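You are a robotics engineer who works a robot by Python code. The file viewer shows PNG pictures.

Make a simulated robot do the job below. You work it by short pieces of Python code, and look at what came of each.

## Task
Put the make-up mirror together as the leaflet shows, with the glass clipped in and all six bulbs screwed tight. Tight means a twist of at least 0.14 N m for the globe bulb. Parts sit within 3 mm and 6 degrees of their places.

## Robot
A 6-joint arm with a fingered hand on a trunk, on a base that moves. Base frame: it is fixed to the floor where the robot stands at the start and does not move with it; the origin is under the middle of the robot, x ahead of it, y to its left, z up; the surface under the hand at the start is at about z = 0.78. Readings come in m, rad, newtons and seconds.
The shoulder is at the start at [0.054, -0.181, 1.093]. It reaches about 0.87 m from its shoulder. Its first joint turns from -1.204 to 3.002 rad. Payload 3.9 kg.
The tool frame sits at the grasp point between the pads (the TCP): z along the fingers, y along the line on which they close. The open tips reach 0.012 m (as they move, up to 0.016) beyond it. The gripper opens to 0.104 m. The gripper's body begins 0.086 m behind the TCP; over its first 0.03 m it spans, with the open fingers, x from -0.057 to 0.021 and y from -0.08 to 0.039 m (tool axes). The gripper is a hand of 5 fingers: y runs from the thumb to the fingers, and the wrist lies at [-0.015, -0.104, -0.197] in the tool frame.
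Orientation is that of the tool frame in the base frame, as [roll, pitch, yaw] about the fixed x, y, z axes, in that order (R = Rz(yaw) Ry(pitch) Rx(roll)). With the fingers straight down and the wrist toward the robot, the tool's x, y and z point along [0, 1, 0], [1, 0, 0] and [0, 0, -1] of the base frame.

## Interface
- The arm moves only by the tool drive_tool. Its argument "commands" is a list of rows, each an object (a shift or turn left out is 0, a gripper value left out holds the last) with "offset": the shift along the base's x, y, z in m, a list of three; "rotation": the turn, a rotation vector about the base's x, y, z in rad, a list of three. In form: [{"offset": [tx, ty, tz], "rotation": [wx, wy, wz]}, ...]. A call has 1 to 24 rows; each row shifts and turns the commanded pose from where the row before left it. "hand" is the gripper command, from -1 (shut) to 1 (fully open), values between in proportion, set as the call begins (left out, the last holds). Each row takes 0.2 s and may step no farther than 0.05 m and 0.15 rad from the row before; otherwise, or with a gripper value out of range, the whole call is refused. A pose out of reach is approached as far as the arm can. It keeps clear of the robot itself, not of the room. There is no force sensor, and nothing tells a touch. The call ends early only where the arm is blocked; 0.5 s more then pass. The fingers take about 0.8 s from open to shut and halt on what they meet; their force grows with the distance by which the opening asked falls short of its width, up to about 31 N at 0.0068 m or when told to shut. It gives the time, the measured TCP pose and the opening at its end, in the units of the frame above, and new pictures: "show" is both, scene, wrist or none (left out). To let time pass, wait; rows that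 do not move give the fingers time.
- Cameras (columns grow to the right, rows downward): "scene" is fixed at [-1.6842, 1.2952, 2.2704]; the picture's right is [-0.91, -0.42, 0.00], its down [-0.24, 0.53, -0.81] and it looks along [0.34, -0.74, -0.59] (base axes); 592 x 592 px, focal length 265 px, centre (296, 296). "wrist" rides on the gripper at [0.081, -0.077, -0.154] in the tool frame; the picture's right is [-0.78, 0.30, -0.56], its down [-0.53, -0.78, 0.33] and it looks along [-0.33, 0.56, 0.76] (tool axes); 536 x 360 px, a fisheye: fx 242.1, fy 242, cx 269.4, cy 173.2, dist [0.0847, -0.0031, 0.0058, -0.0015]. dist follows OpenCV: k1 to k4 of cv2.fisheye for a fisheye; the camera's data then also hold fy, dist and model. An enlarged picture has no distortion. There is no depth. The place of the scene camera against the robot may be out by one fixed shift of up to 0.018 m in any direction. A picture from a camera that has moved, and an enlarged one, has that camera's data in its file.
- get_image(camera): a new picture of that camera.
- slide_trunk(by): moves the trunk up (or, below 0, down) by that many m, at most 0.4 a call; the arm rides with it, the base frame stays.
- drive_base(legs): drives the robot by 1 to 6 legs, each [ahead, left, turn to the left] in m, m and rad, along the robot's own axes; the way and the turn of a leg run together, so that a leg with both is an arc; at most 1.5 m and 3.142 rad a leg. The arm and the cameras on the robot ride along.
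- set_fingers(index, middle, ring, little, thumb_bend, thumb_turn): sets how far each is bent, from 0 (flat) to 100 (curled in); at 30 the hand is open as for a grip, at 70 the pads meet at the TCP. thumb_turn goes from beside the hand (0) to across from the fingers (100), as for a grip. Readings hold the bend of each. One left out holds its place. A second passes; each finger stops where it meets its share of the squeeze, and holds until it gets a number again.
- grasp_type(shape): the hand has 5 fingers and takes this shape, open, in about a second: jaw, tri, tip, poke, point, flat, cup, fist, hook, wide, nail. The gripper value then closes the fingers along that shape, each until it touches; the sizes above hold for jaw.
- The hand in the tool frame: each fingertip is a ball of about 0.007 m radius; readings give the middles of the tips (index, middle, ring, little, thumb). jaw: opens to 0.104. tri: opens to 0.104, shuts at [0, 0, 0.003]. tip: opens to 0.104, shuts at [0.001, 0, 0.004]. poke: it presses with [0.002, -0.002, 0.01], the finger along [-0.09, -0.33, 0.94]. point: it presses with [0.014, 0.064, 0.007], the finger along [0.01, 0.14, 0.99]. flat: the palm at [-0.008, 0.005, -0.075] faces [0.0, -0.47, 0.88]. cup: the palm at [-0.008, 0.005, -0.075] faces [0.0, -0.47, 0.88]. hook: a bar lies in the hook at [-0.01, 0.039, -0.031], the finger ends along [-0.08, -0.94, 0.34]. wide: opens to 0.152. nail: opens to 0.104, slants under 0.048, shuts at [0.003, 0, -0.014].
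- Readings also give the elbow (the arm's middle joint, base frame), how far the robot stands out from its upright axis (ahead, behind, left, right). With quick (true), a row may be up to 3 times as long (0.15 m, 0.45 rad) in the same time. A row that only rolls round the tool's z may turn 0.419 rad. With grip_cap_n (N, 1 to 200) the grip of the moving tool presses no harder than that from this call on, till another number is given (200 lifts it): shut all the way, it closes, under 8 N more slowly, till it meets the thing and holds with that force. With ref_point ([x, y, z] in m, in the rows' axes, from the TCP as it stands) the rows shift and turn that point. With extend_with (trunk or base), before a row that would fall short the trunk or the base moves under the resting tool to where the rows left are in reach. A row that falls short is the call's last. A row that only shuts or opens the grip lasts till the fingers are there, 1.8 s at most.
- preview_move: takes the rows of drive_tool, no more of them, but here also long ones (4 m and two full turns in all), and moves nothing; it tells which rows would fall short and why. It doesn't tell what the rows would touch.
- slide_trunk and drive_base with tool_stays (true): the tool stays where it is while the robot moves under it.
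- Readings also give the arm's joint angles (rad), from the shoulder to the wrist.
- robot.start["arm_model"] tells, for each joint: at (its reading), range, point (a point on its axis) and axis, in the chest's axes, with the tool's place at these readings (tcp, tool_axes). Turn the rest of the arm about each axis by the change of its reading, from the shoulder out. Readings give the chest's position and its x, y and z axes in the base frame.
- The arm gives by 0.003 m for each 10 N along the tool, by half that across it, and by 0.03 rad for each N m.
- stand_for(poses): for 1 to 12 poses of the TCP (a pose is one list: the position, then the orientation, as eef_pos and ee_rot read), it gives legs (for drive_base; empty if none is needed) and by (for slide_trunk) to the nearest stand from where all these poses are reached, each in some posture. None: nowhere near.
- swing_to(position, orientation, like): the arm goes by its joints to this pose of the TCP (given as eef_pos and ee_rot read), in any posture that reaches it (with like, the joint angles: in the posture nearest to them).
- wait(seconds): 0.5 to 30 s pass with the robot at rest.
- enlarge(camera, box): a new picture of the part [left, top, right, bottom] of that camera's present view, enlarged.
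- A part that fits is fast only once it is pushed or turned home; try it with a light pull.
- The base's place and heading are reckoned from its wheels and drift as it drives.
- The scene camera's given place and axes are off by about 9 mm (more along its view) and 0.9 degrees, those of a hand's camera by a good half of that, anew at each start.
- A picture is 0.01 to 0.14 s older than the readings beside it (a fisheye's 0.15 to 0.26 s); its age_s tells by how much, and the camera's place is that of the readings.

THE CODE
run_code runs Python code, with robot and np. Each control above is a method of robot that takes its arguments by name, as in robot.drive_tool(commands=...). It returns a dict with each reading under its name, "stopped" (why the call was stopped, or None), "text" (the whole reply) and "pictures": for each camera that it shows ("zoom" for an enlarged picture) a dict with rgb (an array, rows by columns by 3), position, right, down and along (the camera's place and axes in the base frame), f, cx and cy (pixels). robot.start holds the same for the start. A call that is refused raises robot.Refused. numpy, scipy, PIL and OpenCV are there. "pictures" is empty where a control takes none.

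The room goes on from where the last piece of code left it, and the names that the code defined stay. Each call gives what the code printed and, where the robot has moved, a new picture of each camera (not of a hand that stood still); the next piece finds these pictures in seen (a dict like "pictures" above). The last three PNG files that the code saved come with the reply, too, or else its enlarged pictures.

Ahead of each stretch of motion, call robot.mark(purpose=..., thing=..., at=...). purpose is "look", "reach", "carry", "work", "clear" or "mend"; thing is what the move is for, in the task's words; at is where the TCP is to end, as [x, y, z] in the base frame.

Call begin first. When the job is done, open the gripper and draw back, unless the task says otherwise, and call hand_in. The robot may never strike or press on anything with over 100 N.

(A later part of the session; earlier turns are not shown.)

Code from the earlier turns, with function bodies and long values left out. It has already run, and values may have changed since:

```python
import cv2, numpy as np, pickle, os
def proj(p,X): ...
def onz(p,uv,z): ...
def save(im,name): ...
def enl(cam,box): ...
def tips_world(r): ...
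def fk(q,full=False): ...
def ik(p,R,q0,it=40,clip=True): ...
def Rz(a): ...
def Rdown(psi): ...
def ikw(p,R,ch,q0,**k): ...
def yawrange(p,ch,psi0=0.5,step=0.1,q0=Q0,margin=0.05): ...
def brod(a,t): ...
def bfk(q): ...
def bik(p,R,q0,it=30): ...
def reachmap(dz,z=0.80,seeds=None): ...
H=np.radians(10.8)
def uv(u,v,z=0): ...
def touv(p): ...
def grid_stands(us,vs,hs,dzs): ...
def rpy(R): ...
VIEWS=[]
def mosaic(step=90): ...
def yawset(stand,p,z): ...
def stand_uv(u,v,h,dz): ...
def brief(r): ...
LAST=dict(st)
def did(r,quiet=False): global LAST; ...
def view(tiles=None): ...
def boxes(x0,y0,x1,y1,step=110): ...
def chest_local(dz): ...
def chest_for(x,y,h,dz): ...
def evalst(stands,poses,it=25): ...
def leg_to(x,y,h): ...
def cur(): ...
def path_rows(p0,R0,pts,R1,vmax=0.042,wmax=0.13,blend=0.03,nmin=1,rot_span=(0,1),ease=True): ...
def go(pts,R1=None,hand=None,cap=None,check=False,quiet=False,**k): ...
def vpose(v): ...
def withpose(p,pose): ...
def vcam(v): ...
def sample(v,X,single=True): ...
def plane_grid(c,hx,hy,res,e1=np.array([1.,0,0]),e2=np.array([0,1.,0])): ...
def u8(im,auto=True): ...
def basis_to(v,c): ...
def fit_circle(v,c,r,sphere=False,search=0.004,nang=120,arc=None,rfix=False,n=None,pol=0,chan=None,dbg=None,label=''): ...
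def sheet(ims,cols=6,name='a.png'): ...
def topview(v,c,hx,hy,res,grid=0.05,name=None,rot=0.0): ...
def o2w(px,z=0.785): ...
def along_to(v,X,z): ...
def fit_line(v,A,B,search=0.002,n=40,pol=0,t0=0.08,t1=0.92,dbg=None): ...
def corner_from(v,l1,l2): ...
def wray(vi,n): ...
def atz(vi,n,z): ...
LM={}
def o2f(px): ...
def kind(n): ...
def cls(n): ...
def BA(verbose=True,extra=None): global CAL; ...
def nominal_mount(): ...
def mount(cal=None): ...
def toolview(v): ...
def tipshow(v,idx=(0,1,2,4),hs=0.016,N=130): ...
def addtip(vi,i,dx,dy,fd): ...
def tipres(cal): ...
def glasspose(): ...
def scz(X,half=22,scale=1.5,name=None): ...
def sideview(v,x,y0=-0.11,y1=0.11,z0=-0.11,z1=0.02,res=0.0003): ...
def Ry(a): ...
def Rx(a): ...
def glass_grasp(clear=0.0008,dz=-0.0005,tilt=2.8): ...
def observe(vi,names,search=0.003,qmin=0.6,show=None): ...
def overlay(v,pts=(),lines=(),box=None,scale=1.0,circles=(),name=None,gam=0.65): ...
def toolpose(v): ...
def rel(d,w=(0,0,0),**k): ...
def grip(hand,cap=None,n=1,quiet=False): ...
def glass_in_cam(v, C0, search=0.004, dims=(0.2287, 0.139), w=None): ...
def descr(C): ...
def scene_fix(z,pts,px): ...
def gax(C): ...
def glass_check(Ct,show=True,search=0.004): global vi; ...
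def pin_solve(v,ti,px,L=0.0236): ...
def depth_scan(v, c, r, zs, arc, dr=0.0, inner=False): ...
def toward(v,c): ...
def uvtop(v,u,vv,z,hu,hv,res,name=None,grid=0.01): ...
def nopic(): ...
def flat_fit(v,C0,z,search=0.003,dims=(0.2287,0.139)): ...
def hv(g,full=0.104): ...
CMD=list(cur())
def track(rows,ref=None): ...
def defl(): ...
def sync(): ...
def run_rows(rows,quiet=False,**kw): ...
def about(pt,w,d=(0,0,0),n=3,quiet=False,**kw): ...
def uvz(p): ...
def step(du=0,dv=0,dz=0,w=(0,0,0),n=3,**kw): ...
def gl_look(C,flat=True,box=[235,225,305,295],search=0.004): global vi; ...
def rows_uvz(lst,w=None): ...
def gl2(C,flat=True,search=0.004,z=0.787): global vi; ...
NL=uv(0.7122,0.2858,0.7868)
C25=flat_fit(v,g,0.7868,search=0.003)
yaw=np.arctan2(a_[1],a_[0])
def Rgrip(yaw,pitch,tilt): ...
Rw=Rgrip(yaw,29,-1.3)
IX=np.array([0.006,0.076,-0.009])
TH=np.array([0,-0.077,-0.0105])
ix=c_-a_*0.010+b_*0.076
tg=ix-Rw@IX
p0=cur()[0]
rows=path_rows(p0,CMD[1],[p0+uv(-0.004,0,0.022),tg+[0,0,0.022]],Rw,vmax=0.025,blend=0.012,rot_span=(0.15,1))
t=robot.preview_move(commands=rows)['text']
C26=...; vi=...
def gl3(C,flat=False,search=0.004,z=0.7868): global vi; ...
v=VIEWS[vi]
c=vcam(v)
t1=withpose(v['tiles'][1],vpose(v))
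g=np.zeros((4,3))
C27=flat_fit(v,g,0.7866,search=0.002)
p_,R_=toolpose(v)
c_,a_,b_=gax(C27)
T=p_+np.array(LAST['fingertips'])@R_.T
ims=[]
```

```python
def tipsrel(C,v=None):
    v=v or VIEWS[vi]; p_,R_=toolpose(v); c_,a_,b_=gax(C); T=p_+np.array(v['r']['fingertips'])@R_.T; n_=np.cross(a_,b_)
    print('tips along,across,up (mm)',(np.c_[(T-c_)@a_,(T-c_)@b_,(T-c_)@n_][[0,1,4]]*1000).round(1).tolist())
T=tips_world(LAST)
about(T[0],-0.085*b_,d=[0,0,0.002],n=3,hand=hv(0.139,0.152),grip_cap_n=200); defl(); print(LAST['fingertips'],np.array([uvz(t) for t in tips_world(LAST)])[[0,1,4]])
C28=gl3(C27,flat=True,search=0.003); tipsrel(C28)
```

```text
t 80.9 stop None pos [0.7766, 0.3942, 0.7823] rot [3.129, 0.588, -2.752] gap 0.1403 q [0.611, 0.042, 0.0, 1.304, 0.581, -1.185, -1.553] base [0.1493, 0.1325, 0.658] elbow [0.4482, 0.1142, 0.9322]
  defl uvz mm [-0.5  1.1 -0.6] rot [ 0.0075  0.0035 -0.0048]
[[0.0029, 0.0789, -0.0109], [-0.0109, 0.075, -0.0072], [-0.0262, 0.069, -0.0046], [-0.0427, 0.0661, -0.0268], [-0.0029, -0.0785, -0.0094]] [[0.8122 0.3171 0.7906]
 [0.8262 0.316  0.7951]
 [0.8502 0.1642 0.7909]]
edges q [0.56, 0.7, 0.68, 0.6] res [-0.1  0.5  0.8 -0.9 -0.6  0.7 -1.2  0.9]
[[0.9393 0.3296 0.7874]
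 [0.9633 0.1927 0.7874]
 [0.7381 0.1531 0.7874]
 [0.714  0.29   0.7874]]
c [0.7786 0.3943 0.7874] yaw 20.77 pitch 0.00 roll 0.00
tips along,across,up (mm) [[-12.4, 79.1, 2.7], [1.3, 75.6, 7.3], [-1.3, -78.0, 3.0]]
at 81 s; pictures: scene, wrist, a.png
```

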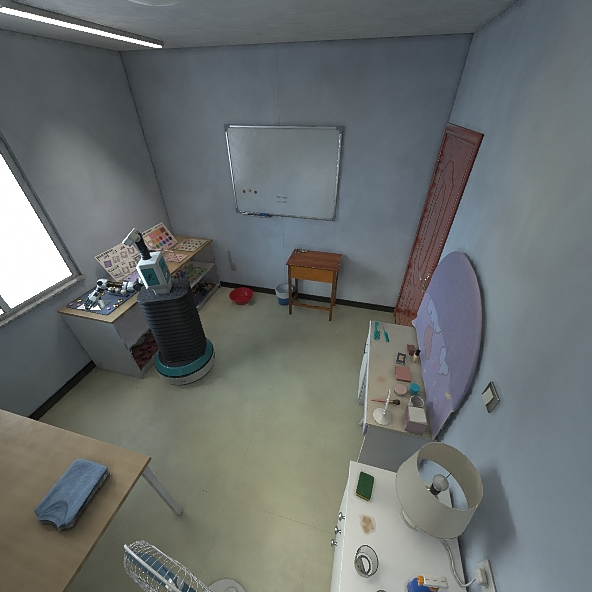

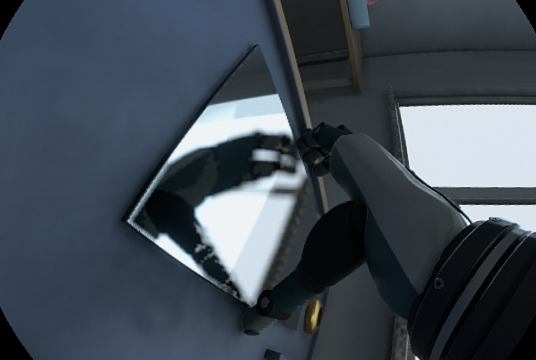

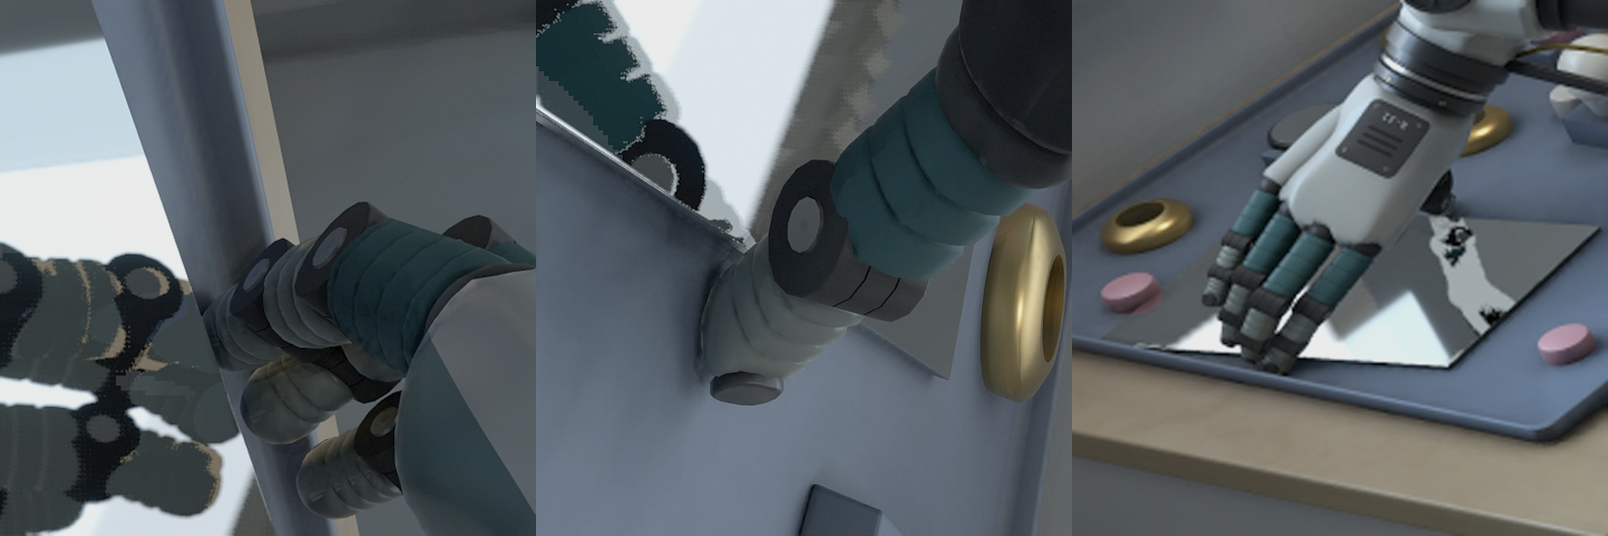

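```python
run_rows(rows_uvz([(0,0,0.0015),(0,0,0.0008),(0,0,0),(0,0,0)]),hand=hv(0.1355,0.152)); defl(); print(LAST['fingertips'],np.array([uvz(t) for t in tips_world(LAST)])[[0,1,4]])
tz=cur()[1][:,2]; dP=np.array([0,0,-0.0055])+0.0045*tz*0.83; wP=-0.08*a_; print(dP)
step(du=touv(dP)[0],dv=touv(dP)[1],dz=dP[2],w=wP,n=4); print(LAST['fingertips'],np.array([uvz(t) for t in tips_world(LAST)])[[0,1,4]])
C29=gl3(C28,flat=True,search=0.003); tipsrel(C29)
```

```text
t 82.2 stop None pos [0.778, 0.3946, 0.7853] rot [3.129, 0.588, -2.753] gap 0.1348 q [0.613, 0.044, 0.0, 1.311, 0.579, -1.192, -1.548] base [0.1493, 0.1324, 0.658] elbow [0.4489, 0.1162, 0.9302]
  defl uvz mm [1.  1.3 0.1] rot [ 0.0075  0.0035 -0.0058]
[[0.0053, 0.0772, -0.0102], [-0.0118, 0.0726, -0.0051], [-0.0272, 0.0701, -0.0053], [-0.0424, 0.0665, -0.026], [-0.0013, -0.073, -0.0069]] [[0.8124 0.3152 0.7917]
 [0.8301 0.3142 0.7968]
 [0.8505 0.1698 0.791 ]]
[ 0.0019  0.0008 -0.0086]
t 83.5 stop None pos [0.7784, 0.3967, 0.7844] rot [-3.102, 0.589, -2.718] gap 0.1362 q [0.632, 0.019, 0.0, 1.279, 0.522, -1.201, -1.557] base [0.1492, 0.1324, 0.658] elbow [0.4496, 0.1256, 0.9324]
  defl uvz mm [-0.3  2.8  7.8] rot [0.0441 0.007  0.0003]
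[[0.0003, 0.0777, -0.0103], [-0.0118, 0.0744, -0.0076], [-0.0274, 0.0745, -0.0098], [-0.0439, 0.0703, -0.0287], [-0.0005, -0.075, -0.0077]] [[0.8166 0.3187 0.7902]
 [0.8286 0.3181 0.7948]
 [0.851  0.1699 0.7935]]
edges q [0.4, 0.72, 0.66, 0.24] res [ 0.5 -0.8  0.3 -0.3 -0.8  0.7]
[[0.9413 0.3321 0.7859]
 [0.9651 0.1951 0.7859]
 [0.7398 0.1559 0.7859]
 [0.716  0.2928 0.7859]]
c [0.78   0.3972 0.7859] yaw 20.68 pitch 0.00 roll 0.00
tips along,across,up (mm) [[-11.2, 77.8, 5.6], [0.4, 75.1, 10.2], [-2.6, -74.6, 9.1]]
at 83 s; pictures: scene, wrist, a.png
```

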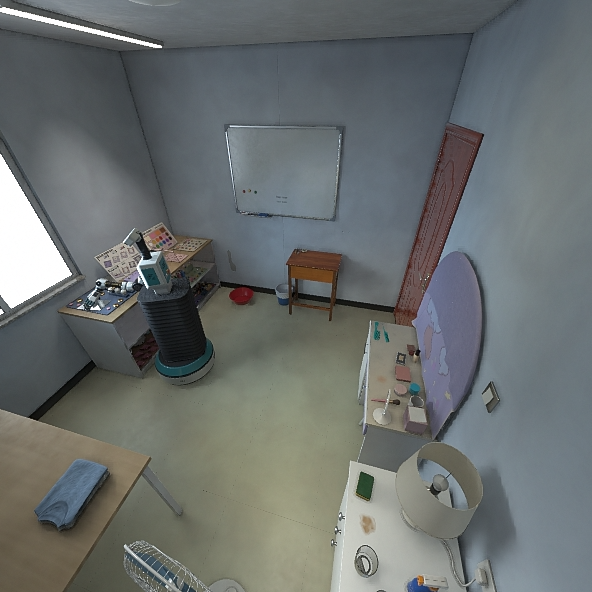

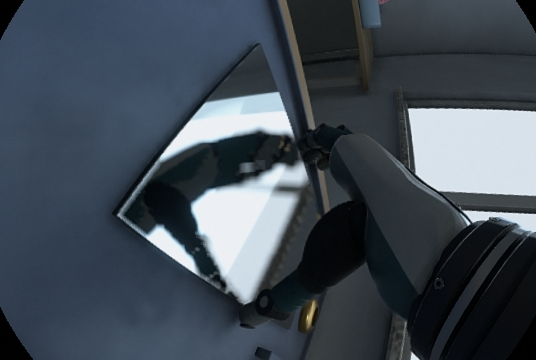

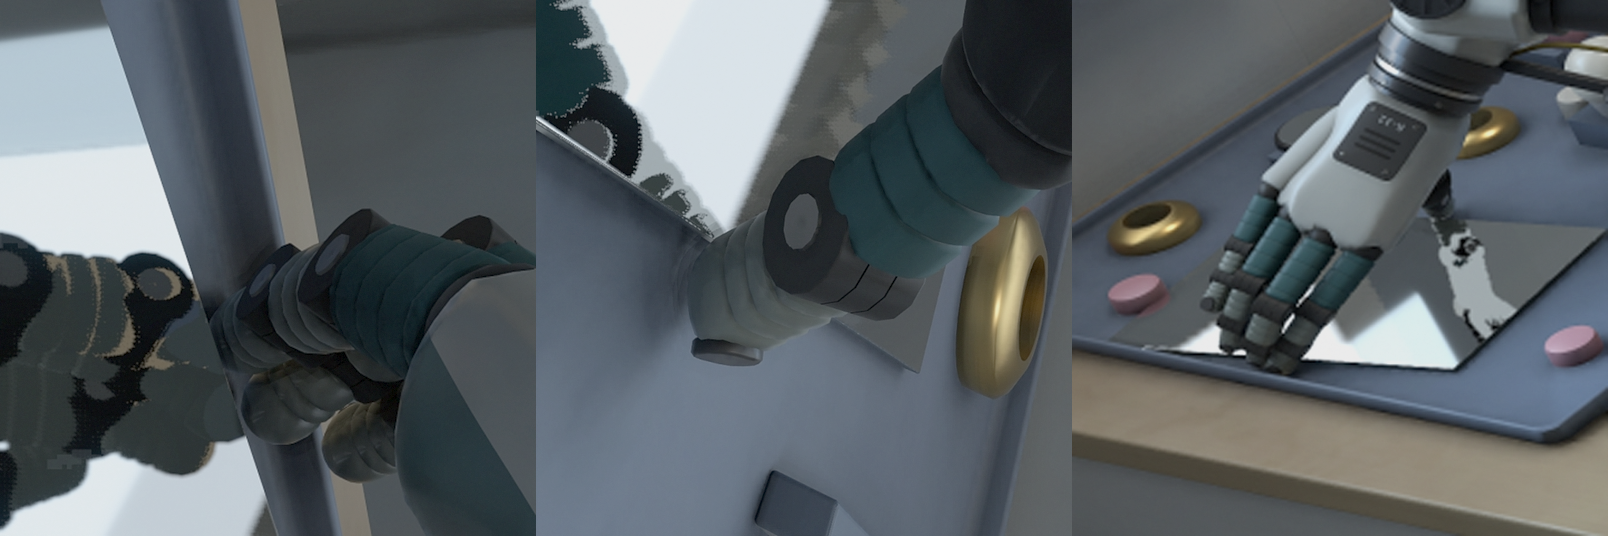

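```python
for k in (len(VIEWS)-1,len(VIEWS)-4): print(k,VIEWS[k]['r']['time'])
cand=[i for i,w in enumerate(VIEWS) if 64<w['r']['time']<76]; print([(i,VIEWS[i]['r']['time']) for i in cand])
ims=[uvtop(VIEWS[i],0.93,0.235,0.7945,0.09,0.11,0.0004,grid=0.02) for i in (cand[0],cand[-1])]
sheet(ims,cols=2)
z=scz(uv(0.92,0.25,0.79),half=13,name='b.png',scale=1.2)
```

```text
39 83.5
36 75.5
[(31, 65.1), (32, 67.7), (33, 69.9), (34, 72.1), (35, 73.6), (36, 75.5)]
at 83 s; pictures: a.png, b.png
```

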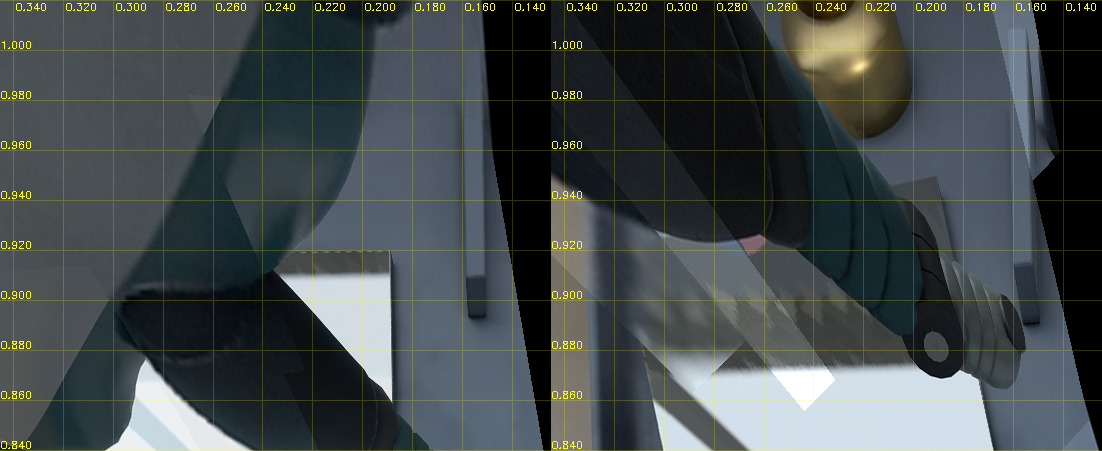

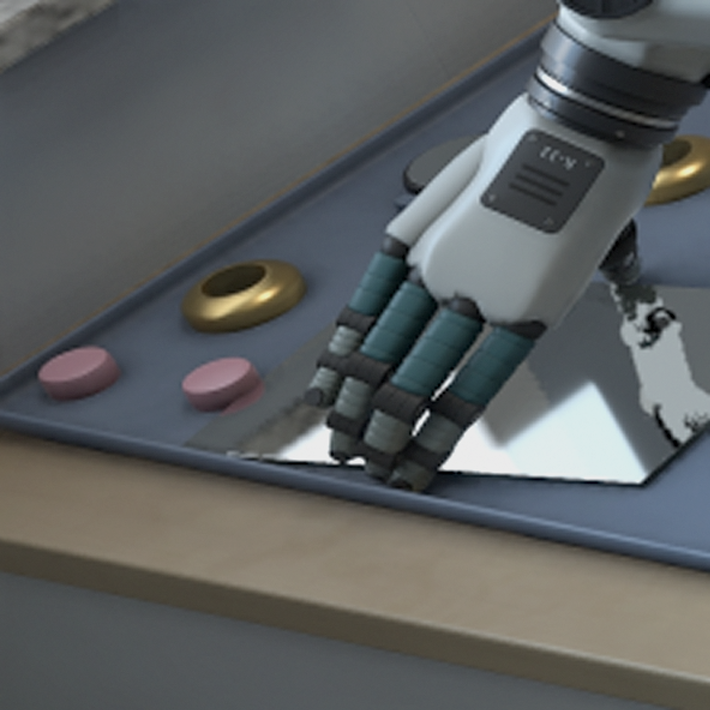

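```python
import inspect
v=view(); save(cv2.resize(v['cam']['rgb'],None,fx=2,fy=2,interpolation=cv2.INTER_CUBIC),'a.png')
z=scz(uv(0.83,0.08,0.79),half=49,scale=1.7,name='b.png')
z=scz(uv(0.83,0.24,0.79),half=25,scale=1.7,name='c.png')
print(robot.start.keys()); print(robot.start.get('text'))
```

```text
dict_keys(['stopped', 'text', 'time', 'eef_pos', 'ee_rot', 'finger_gap', 'shape', 'bend', 'fingertips', 'joint angles', 'elbow', 'trunk travel left (down, up)', 'robot x, y, heading', 'stands out', 'chest position', 'chest axes', 'pictures', 'arm_model'])
time: 0.0
eef_pos: [0.5954, -0.1371, 0.9829]
ee_rot: [-3.141, -0.001, 1.572]
finger_gap: 0.1034
shape: jaw
bend: [30.0, 30.0, 30.0, 30.0, 30.0, 97.0]
fingertips: [[0.0068, 0.0576, 0.0029], [-0.0105, 0.0593, 0.0048], [-0.0284, 0.0593, -0.0001], [-0.0437, 0.0572, -0.0189], [0.0005, -0.0582, 0.0013]]
joint angles: [1.1, -0.304, 0.0, 1.738, -0.325, -2.014, -0.056]
elbow: [0.3234, -0.0804, 0.9269]
trunk travel left (down, up): [-0.205, 0.252]
robot x, y, heading: [0.0013, -0.0015, -0.002]
stands out: [0.671, 0.284, 0.284, 0.284]
chest position: [0.0174, -0.0016, 1.0978]
chest axes: [[0.9856, 0.0002, -0.1689], [0.0, 1.0, 0.0013], [0.1689, -0.0013, 0.9856]]
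at 83 s; pictures: a.png, b.png, c.png
```

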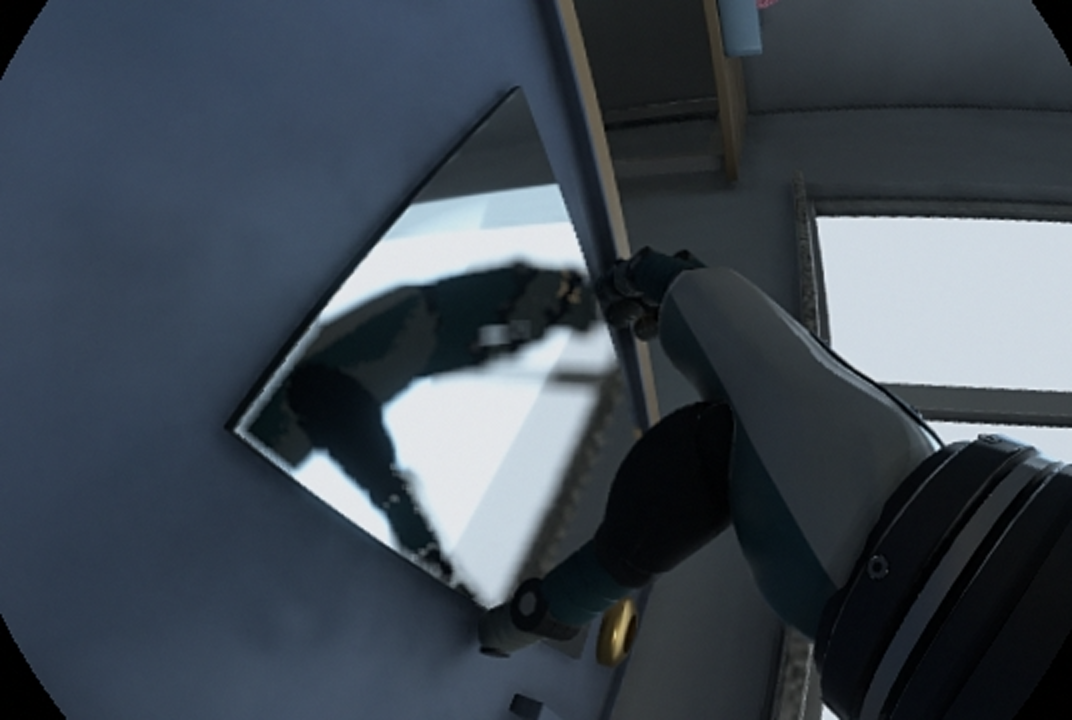

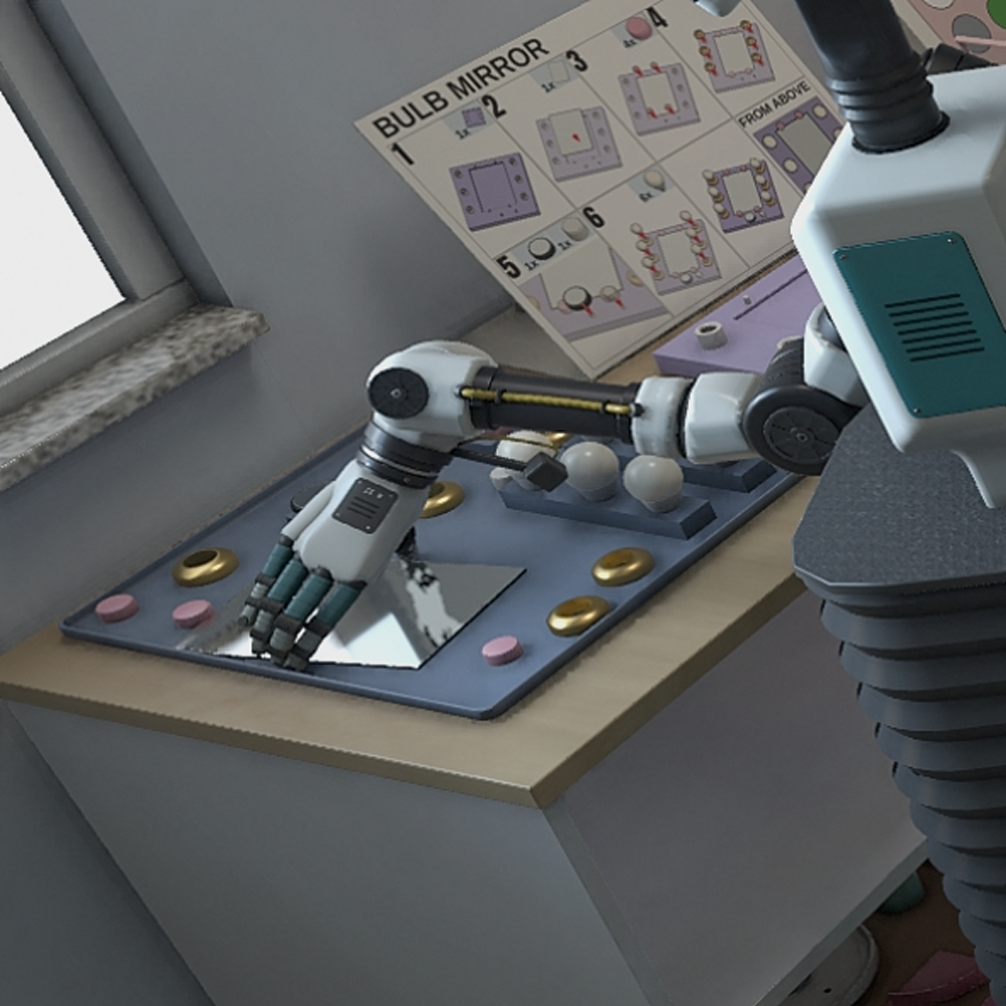

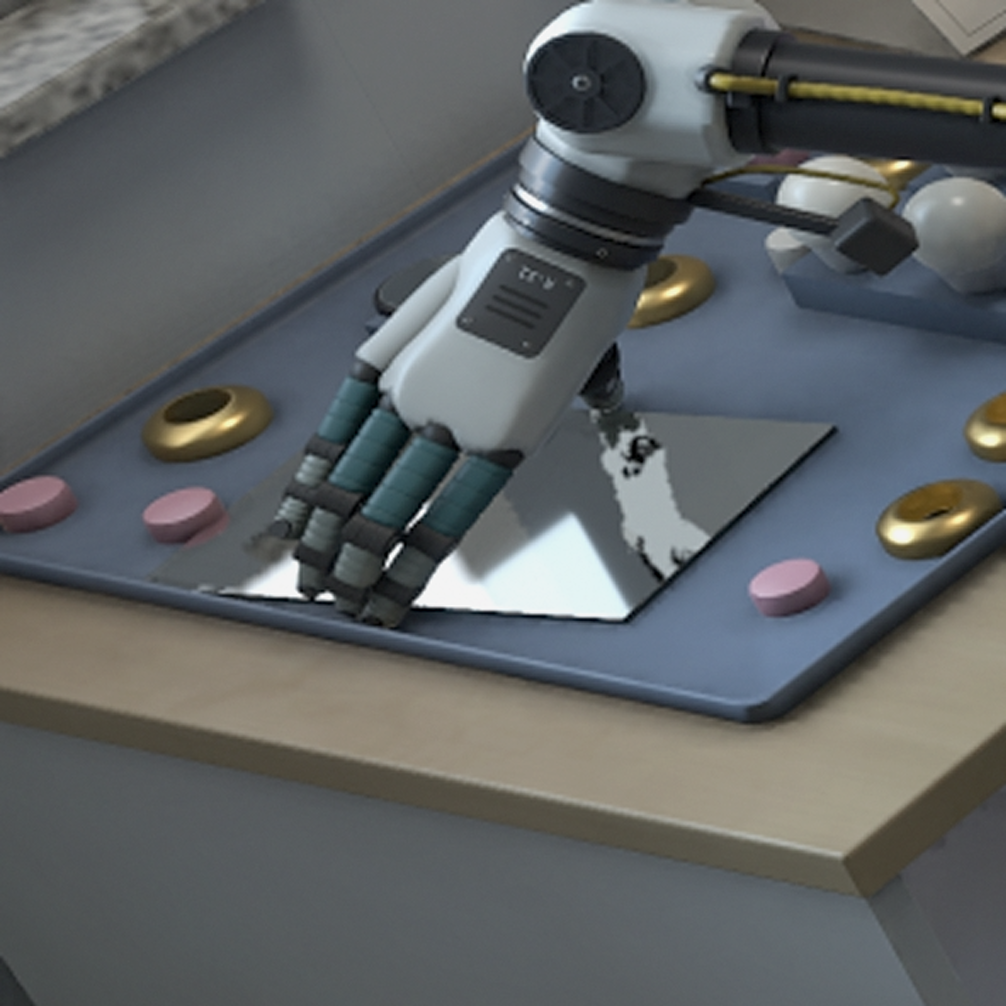

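```python
for i,v in enumerate(VIEWS):
    r=v['r']; print(i,r['time'],r['shape'],r['finger_gap'],r['bend'],(np.array(r['fingertips'])*1000).round(0).astype(int).tolist(), np.round(uvz(r['eef_pos']),3), len(v['tiles']))
```

```text
0 0.0 jaw 0.1034 [30.0, 30.0, 30.0, 30.0, 30.0, 97.0] [[7, 58, 3], [-10, 59, 5], [-28, 59, 0], [-44, 57, -19], [0, -58, 1]] [ 0.559 -0.246  0.983] 24
1 1.8 jaw 0.1034 [30.0, 30.0, 30.0, 30.0, 30.0, 97.0] [[7, 58, 3], [-10, 59, 5], [-28, 59, 0], [-44, 57, -19], [0, -58, 1]] [ 0.56  -0.246  1.082] 12
2 4.4 jaw 0.1034 [30.0, 30.0, 30.0, 30.0, 30.0, 97.0] [[7, 58, 3], [-10, 59, 5], [-28, 59, 0], [-44, 57, -19], [0, -58, 1]] [0.767 0.251 1.082] 6
3 8.3 wide 0.1506 [14.0, 17.0, 14.0, 5.0, 0.0, 100.0] [[6, 81, -14], [-11, 82, -13], [-27, 82, -15], [-43, 74, -34], [-2, -83, -13]] [0.814 0.191 0.931] 9
4 8.8 wide 0.1514 [14.0, 16.0, 13.0, 0.0, 0.0, 100.0] [[6, 81, -14], [-11, 82, -13], [-28, 82, -16], [-46, 78, -38], [0, -82, -15]] [0.814 0.191 0.931] 10
5 10.0 fingers 0.1459 [2.0, 12.0, 3.0, 1.0, 28.0, 100.0] [[10, 94, -22], [-11, 88, -8], [-32, 95, -21], [-54, 77, -36], [-18, -63, -3]] [0.814 0.191 0.931] 2
6 10.5 fingers 0.146 [2.0, 6.0, 1.0, 1.0, 28.0, 100.0] [[10, 94, -22], [-11, 97, -12], [-32, 97, -24], [-54, 77, -36], [-18, -63, -3]] [0.814 0.191 0.931] 2
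7 12.7 wide 0.1518 [14.0, 16.0, 13.0, 0.0, 0.0, 100.0] [[6, 83, -15], [-10, 83, -12], [-28, 82, -17], [-46, 78, -39], [0, -84, -15]] [0.81  0.193 0.817] 11
8 14.0 wide 0.1518 [14.0, 16.0, 13.0, 0.0, 0.0, 100.0] [[6, 83, -15], [-10, 83, -12], [-28, 82, -17], [-46, 78, -39], [0, -84, -15]] [0.81  0.19  0.783] 4
9 15.2 wide 0.1438 [18.0, 18.0, 18.0, 12.0, 0.0, 100.0] [[6, 78, -10], [-11, 79, -10], [-28, 77, -11], [-43, 70, -29], [-1, -77, -10]] [0.81  0.19  0.785] 4
10 16.5 wide 0.1399 [20.0, 20.0, 19.0, 14.0, 0.0, 100.0] [[6, 75, -8], [-12, 78, -8], [-28, 75, -10], [-43, 69, -28], [0, -75, -6]] [0.809 0.189 0.795] 4
11 18.7 fingers 0.1445 [14.0, 16.0, 13.0, 0.0, 7.0, 100.0] [[6, 82, -14], [-10, 83, -13], [-29, 84, -17], [-45, 78, -36], [-19, -75, -9]] [0.809 0.189 0.795] 5
12 20.0 fingers 0.1447 [14.0, 16.0, 13.0, 0.0, 7.0, 100.0] [[6, 83, -14], [-10, 83, -13], [-29, 84, -17], [-45, 77, -37], [-19, -75, -9]] [0.798 0.183 0.785] 5
13 21.6 fingers 0.1401 [12.0, 14.0, 11.0, 0.0, 3.0, 100.0] [[7, 85, -16], [-12, 86, -13], [-27, 86, -18], [-45, 77, -37], [-24, -67, -8]] [0.798 0.183 0.784] 5
14 23.1 fingers 0.1232 [16.0, 17.0, 14.0, 0.0, 4.0, 100.0] [[6, 81, -14], [-11, 82, -13], [-28, 82, -16], [-45, 77, -37], [-24, -54, -2]] [0.798 0.185 0.797] 5
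15 25.4 fingers 0.1355 [17.0, 17.0, 14.0, 0.0, 15.0, 100.0] [[6, 79, -12], [-11, 81, -12], [-28, 82, -16], [-45, 77, -37], [-35, -64, -10]] [0.799 0.183 0.794] 5
16 26.8 wide 0.1516 [14.0, 16.0, 13.0, 0.0, 0.0, 100.0] [[6, 82, -14], [-11, 83, -13], [-28, 84, -17], [-46, 79, -38], [0, -83, -15]] [0.799 0.183 0.794] 5
17 28.3 wide 0.1516 [14.0, 16.0, 13.0, 0.0, 0.0, 100.0] [[6, 82, -14], [-11, 83, -13], [-28, 84, -17], [-46, 79, -38], [0, -83, -15]] [0.81  0.194 0.796] 5
18 32.7 wide 0.1356 [20.0, 21.0, 19.0, 17.0, 0.0, 100.0] [[6, 76, -8], [-11, 75, -6], [-28, 75, -11], [-43, 66, -26], [0, -76, -8]] [0.811 0.193 0.791] 5
19 33.5 wide 0.1346 [19.0, 21.0, 19.0, 17.0, 0.0, 100.0] [[6, 76, -9], [-11, 76, -7], [-27, 76, -11], [-43, 66, -26], [0, -76, -8]] [0.813 0.193 0.792] 5
20 35.0 wide 0.1208 [29.0, 28.0, 23.0, 28.0, 12.0, 98.0] [[6, 63, -2], [-11, 64, 0], [-27, 70, -7], [-44, 58, -20], [1, -60, 0]] [0.811 0.194 0.802] 6
21 37.0 wide 0.1506 [14.0, 16.0, 13.0, 0.0, 0.0, 100.0] [[6, 83, -14], [-11, 83, -13], [-27, 84, -18], [-46, 78, -37], [0, -84, -15]] [0.812 0.192 0.795] 4
22 42.7 wide 0.1296 [26.0, 23.0, 21.0, 20.0, 0.0, 100.0] [[7, 68, -4], [-11, 72, -5], [-29, 73, -8], [-43, 65, -24], [-1, -71, -6]] [0.81  0.232 0.793] 5
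23 46.9 nail 0.0398 [65.0, 93.0, 95.0, 96.0, 43.0, 100.0] [[2, 27, -14], [-9, -4, -47], [-25, -6, -55], [-37, -8, -61], [1, -28, -15]] [0.815 0.179 0.82 ] 3
24 48.6 nail 0.0398 [65.0, 93.0, 95.0, 96.0, 43.0, 100.0] [[2, 27, -14], [-9, -4, -47], [-25, -6, -55], [-37, -8, -61], [1, -28, -15]] [0.816 0.184 0.787] 4
25 49.8 nail 0.0408 [65.0, 93.0, 95.0, 96.0, 42.0, 100.0] [[2, 27, -14], [-9, -4, -47], [-25, -6, -55], [-37, -8, -61], [2, -28, -15]] [0.819 0.194 0.785] 4
26 52.2 nail 0.0382 [65.0, 93.0, 95.0, 96.0, 44.0, 100.0] [[2, 27, -14], [-9, -4, -47], [-25, -6, -55], [-35, -8, -61], [2, -28, -16]] [0.818 0.202 0.793] 5
27 53.9 nail 0.0407 [65.0, 93.0, 95.0, 96.0, 42.0, 100.0] [[2, 27, -14], [-9, -4, -47], [-25, -6, -55], [-35, -8, -61], [2, -28, -16]] [0.82  0.201 0.786] 4
28 55.7 nail 0.0396 [65.0, 93.0, 95.0, 96.0, 44.0, 100.0] [[2, 27, -14], [-9, -4, -47], [-25, -6, -55], [-35, -8, -61], [1, -27, -14]] [0.819 0.212 0.795] 4
29 59.0 nail 0.04 [65.0, 93.0, 95.0, 96.0, 42.0, 100.0] [[2, 27, -14], [-9, -4, -47], [-25, -6, -55], [-35, -8, -61], [1, -29, -15]] [0.819 0.208 0.781] 6
30 60.8 nail 0.0401 [65.0, 93.0, 95.0, 96.0, 43.0, 100.0] [[2, 27, -14], [-9, -4, -47], [-25, -6, -55], [-35, -8, -61], [2, -28, -16]] [0.819 0.215 0.789] 4
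31 65.1 wide 0.152 [14.0, 15.0, 13.0, 0.0, 0.0, 100.0] [[5, 82, -16], [-10, 84, -14], [-29, 83, -17], [-46, 79, -38], [0, -84, -15]] [0.809 0.231 0.78 ] 5
32 67.7 wide 0.1519 [14.0, 15.0, 13.0, 0.0, 0.0, 100.0] [[5, 82, -16], [-11, 84, -13], [-29, 83, -17], [-46, 79, -38], [0, -84, -15]] [0.81  0.209 0.781] 5
33 69.9 wide 0.152 [14.0, 16.0, 13.0, 0.0, 0.0, 100.0] [[5, 82, -16], [-10, 84, -13], [-29, 83, -17], [-46, 79, -38], [0, -84, -15]] [0.679 0.28  0.784] 2
34 72.1 wide 0.152 [14.0, 16.0, 13.0, 0.0, 0.0, 100.0] [[5, 82, -16], [-10, 84, -13], [-29, 83, -17], [-46, 79, -38], [0, -84, -15]] [0.71  0.259 0.785] 3
35 73.6 wide 0.152 [14.0, 16.0, 13.0, 0.0, 0.0, 100.0] [[5, 82, -16], [-10, 84, -13], [-29, 83, -17], [-46, 79, -38], [0, -82, -16]] [0.724 0.24  0.783] 3
36 75.5 wide 0.1466 [16.0, 18.0, 15.0, 1.0, 0.0, 100.0] [[6, 79, -12], [-12, 80, -12], [-28, 81, -16], [-45, 76, -36], [0, -81, -13]] [0.837 0.24  0.807] 5
37 79.8 wide 0.1278 [22.0, 24.0, 27.0, 26.0, 0.0, 100.0] [[5, 72, -6], [-11, 70, -1], [-27, 64, -3], [-43, 61, -22], [0, -72, -7]] [0.837 0.241 0.786] 7
38 80.9 wide 0.1403 [17.0, 21.0, 24.0, 19.0, 0.0, 100.0] [[3, 79, -11], [-11, 75, -7], [-26, 69, -5], [-43, 66, -27], [-3, -78, -9]] [0.837 0.242 0.782] 5
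39 83.5 wide 0.1362 [17.0, 21.0, 19.0, 11.0, 0.0, 100.0] [[0, 78, -10], [-12, 74, -8], [-27, 74, -10], [-44, 70, -29], [0, -75, -8]] [0.839 0.244 0.784] 5
40 83.5 wide 0.1362 [17.0, 21.0, 19.0, 11.0, 0.0, 100.0] [[0, 78, -10], [-12, 74, -8], [-27, 74, -10], [-44, 70, -29], [0, -75, -8]] [0.839 0.244 0.784] 0
at 83 s; pictures: none, as the robot has not moved
```

```python
ims=[]
for i in range(24,31):
    v=VIEWS[i]; r=v['r']; T=tips_world(r)
    print(i,np.round(uvz(T[4]),4),np.round(uvz(T[0]),4),r['ee_rot'])
    # tile nearest the thumb tip
    best=None
    P,Rc=vpose(v)
    for t in v['tiles']:
        d=(T[4]-np.array(t['position'])); d/=np.linalg.norm(d); s=d@np.array(t['along'])
        if best is None or s>best[0]: best=(s,t)
    ims.append(cv2.resize(u8(best[1]['rgb'].astype(float)**0.6*9),(500,500)))
sheet(ims[:4],cols=2,name='a.png'); sheet(ims[4:],cols=2,name='b.png')
sheet([u8(VIEWS[i]['cam']['rgb'].astype(float)**0.7*5) for i in range(24,30)],cols=2,name='c.png')
```

```text
24 [0.8146 0.1532 0.7937] [0.8142 0.2065 0.8084] [2.853, 0.001, -2.97]
25 [0.8166 0.1629 0.791 ] [0.8167 0.2164 0.8061] [2.863, 0.003, -2.968]
26 [0.8149 0.1713 0.7996] [0.8159 0.2244 0.8142] [2.852, 0.0, -2.97]
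27 [0.8166 0.1696 0.7933] [0.8177 0.2229 0.8073] [2.862, 0.003, -2.971]
28 [0.8169 0.1816 0.8011] [0.8167 0.2339 0.8167] [2.852, 0.001, -2.97]
29 [0.8178 0.1767 0.7919] [0.8175 0.2324 0.7995] [2.99, 0.004, -2.972]
30 [0.8165 0.1848 0.7994] [0.817  0.2398 0.8071] [2.982, -0.002, -2.968]
at 83 s; pictures: a.png, b.png, c.png
```

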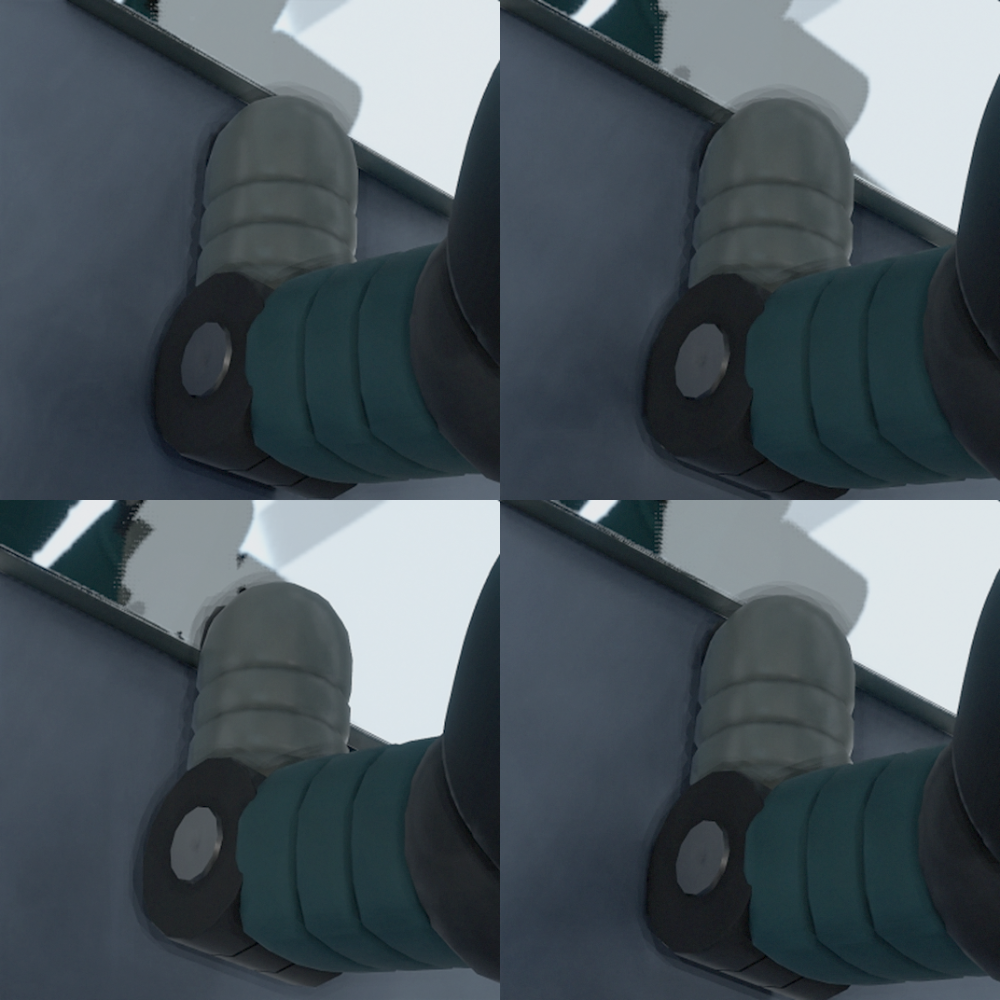

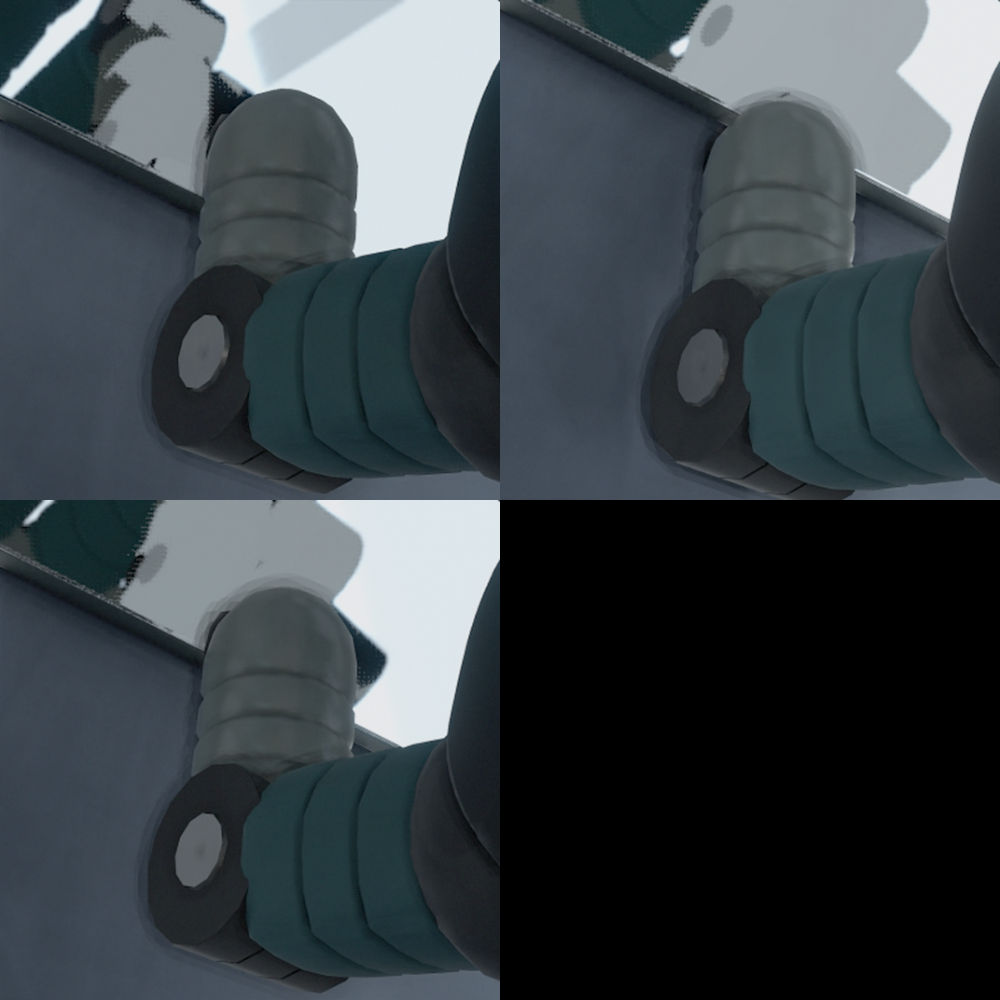

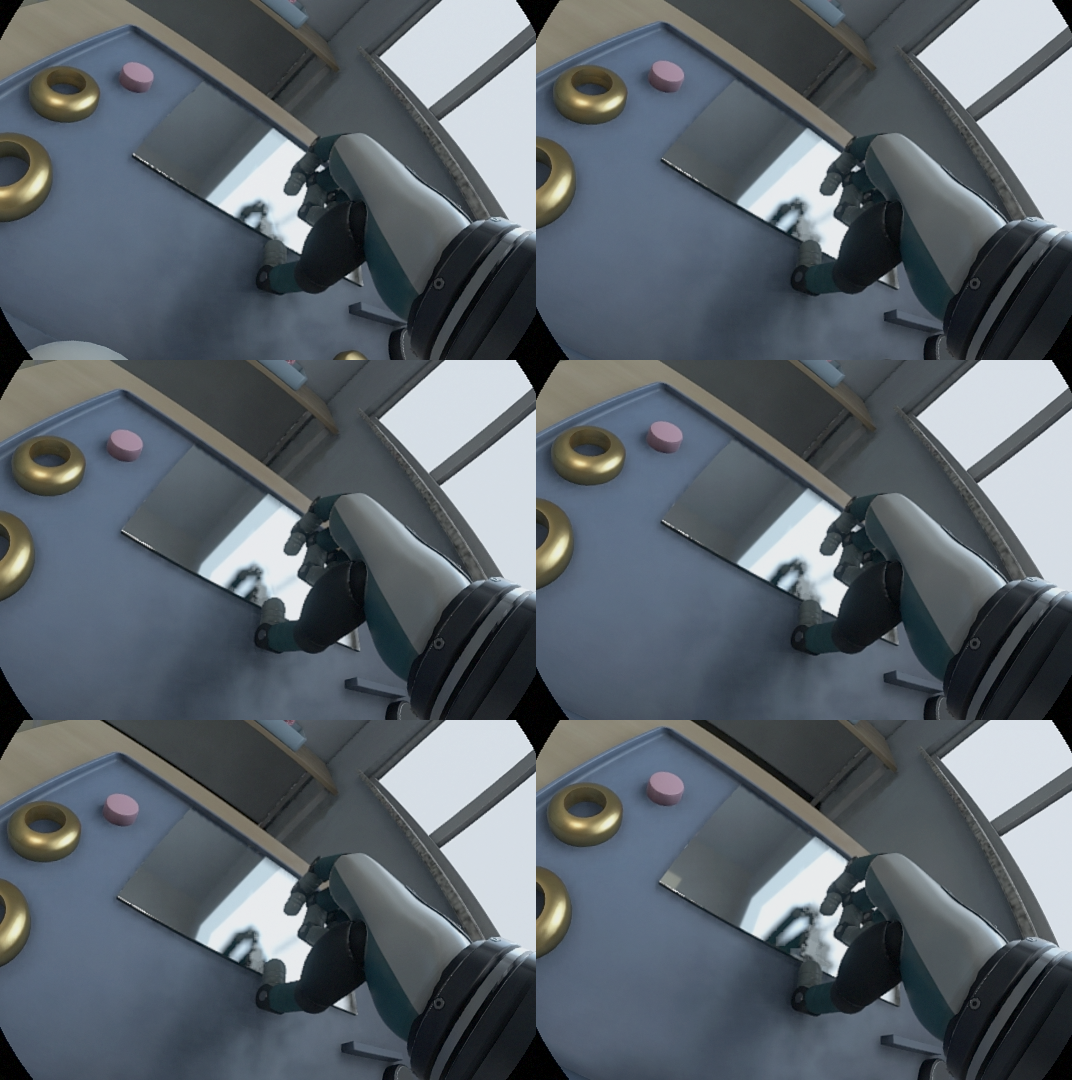

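```python
print({k:np.round(uvz(x),4).tolist() for k,x in LM.items()})
uvtop(VIEWS[1],0.83,0.05,0.7927,0.33,0.40,0.0008,name='a.png',grid=0.05)
uvtop(VIEWS[2],0.83,0.12,0.7927,0.33,0.35,0.0007,name='b.png',grid=0.05)
z=scz(uv(1.03,0.2,0.79),half=22,scale=1.7,name='c.png')
```

```text
{'b1': [0.8037, 0.0448, 0.8355], 'b2': [0.734, 0.0439, 0.8355], 'b3': [0.6643, 0.0429, 0.8355], 'b4': [0.8048, -0.03, 0.8355], 'b5': [0.7351, -0.0309, 0.8355], 'b6': [0.6654, -0.0319, 0.8355], 'black': [0.9947, 0.1052, 0.7979], 'clipA': [1.0322, 0.2798, 0.7948], 'clipB': [0.9557, 0.2682, 0.7948], 'clipC': [0.9428, -0.0338, 0.7948], 'gFL': [0.9297, 0.2635, 0.8018], 'gFR': [0.9259, 0.1241, 0.803], 'gNR': [0.6981, 0.1288, 0.7873], 'rA': [1.0133, 0.2117, 0.7976], 'rB': [1.0252, -0.0058, 0.7976], 'rC': [0.9026, 0.0754, 0.7976], 'rD': [0.8826, -0.0405, 0.7976], 'rE': [0.6542, 0.1126, 0.7976], 'silver': [0.8565, 0.0333, 0.8007], 'clipD': [0.6596, 0.2382, 0.7948], 'gNL': [0.701, 0.2674, 0.7882], 'rF': [0.6358, 0.1807, 0.7976], 'eFL': [0.8463, -0.2187, 0.8034], 'eFR': [0.846, -0.3599, 0.8034], 'eNL': [0.6159, -0.2181, 0.8034], 'eNR': [0.6152, -0.3599, 0.8034], 'k1': [0.5741, -0.2891, 0.8111], 'k2': [0.5713, -0.3511, 0.816], 'oFL': [0.8765, -0.1452, 0.8034], 'oFR': [0.8759, -0.4344, 0.8034], 'oNL': [0.5476, -0.1446, 0.8034], 'oNR': [0.5471, -0.434, 0.8034], 'pfl': [0.854, -0.2479, 0.8107], 'pfr': [0.8539, -0.3314, 0.8107], 'pnl': [0.6091, -0.2474, 0.8107], 'pnr': [0.609, -0.3312, 0.8107], 'sLf': [0.8296, -0.1761, 0.8211], 'sLm': [0.732, -0.176, 0.8211], 'sLn': [0.6343, -0.1757, 0.8211], 'sRf': [0.8293, -0.4034, 0.8211], 'sRm': [0.7316, -0.4034, 0.8211], 'sRn': [0.6339, -0.4034, 0.8211]}
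at 83 s; pictures: a.png, b.png, c.png
```

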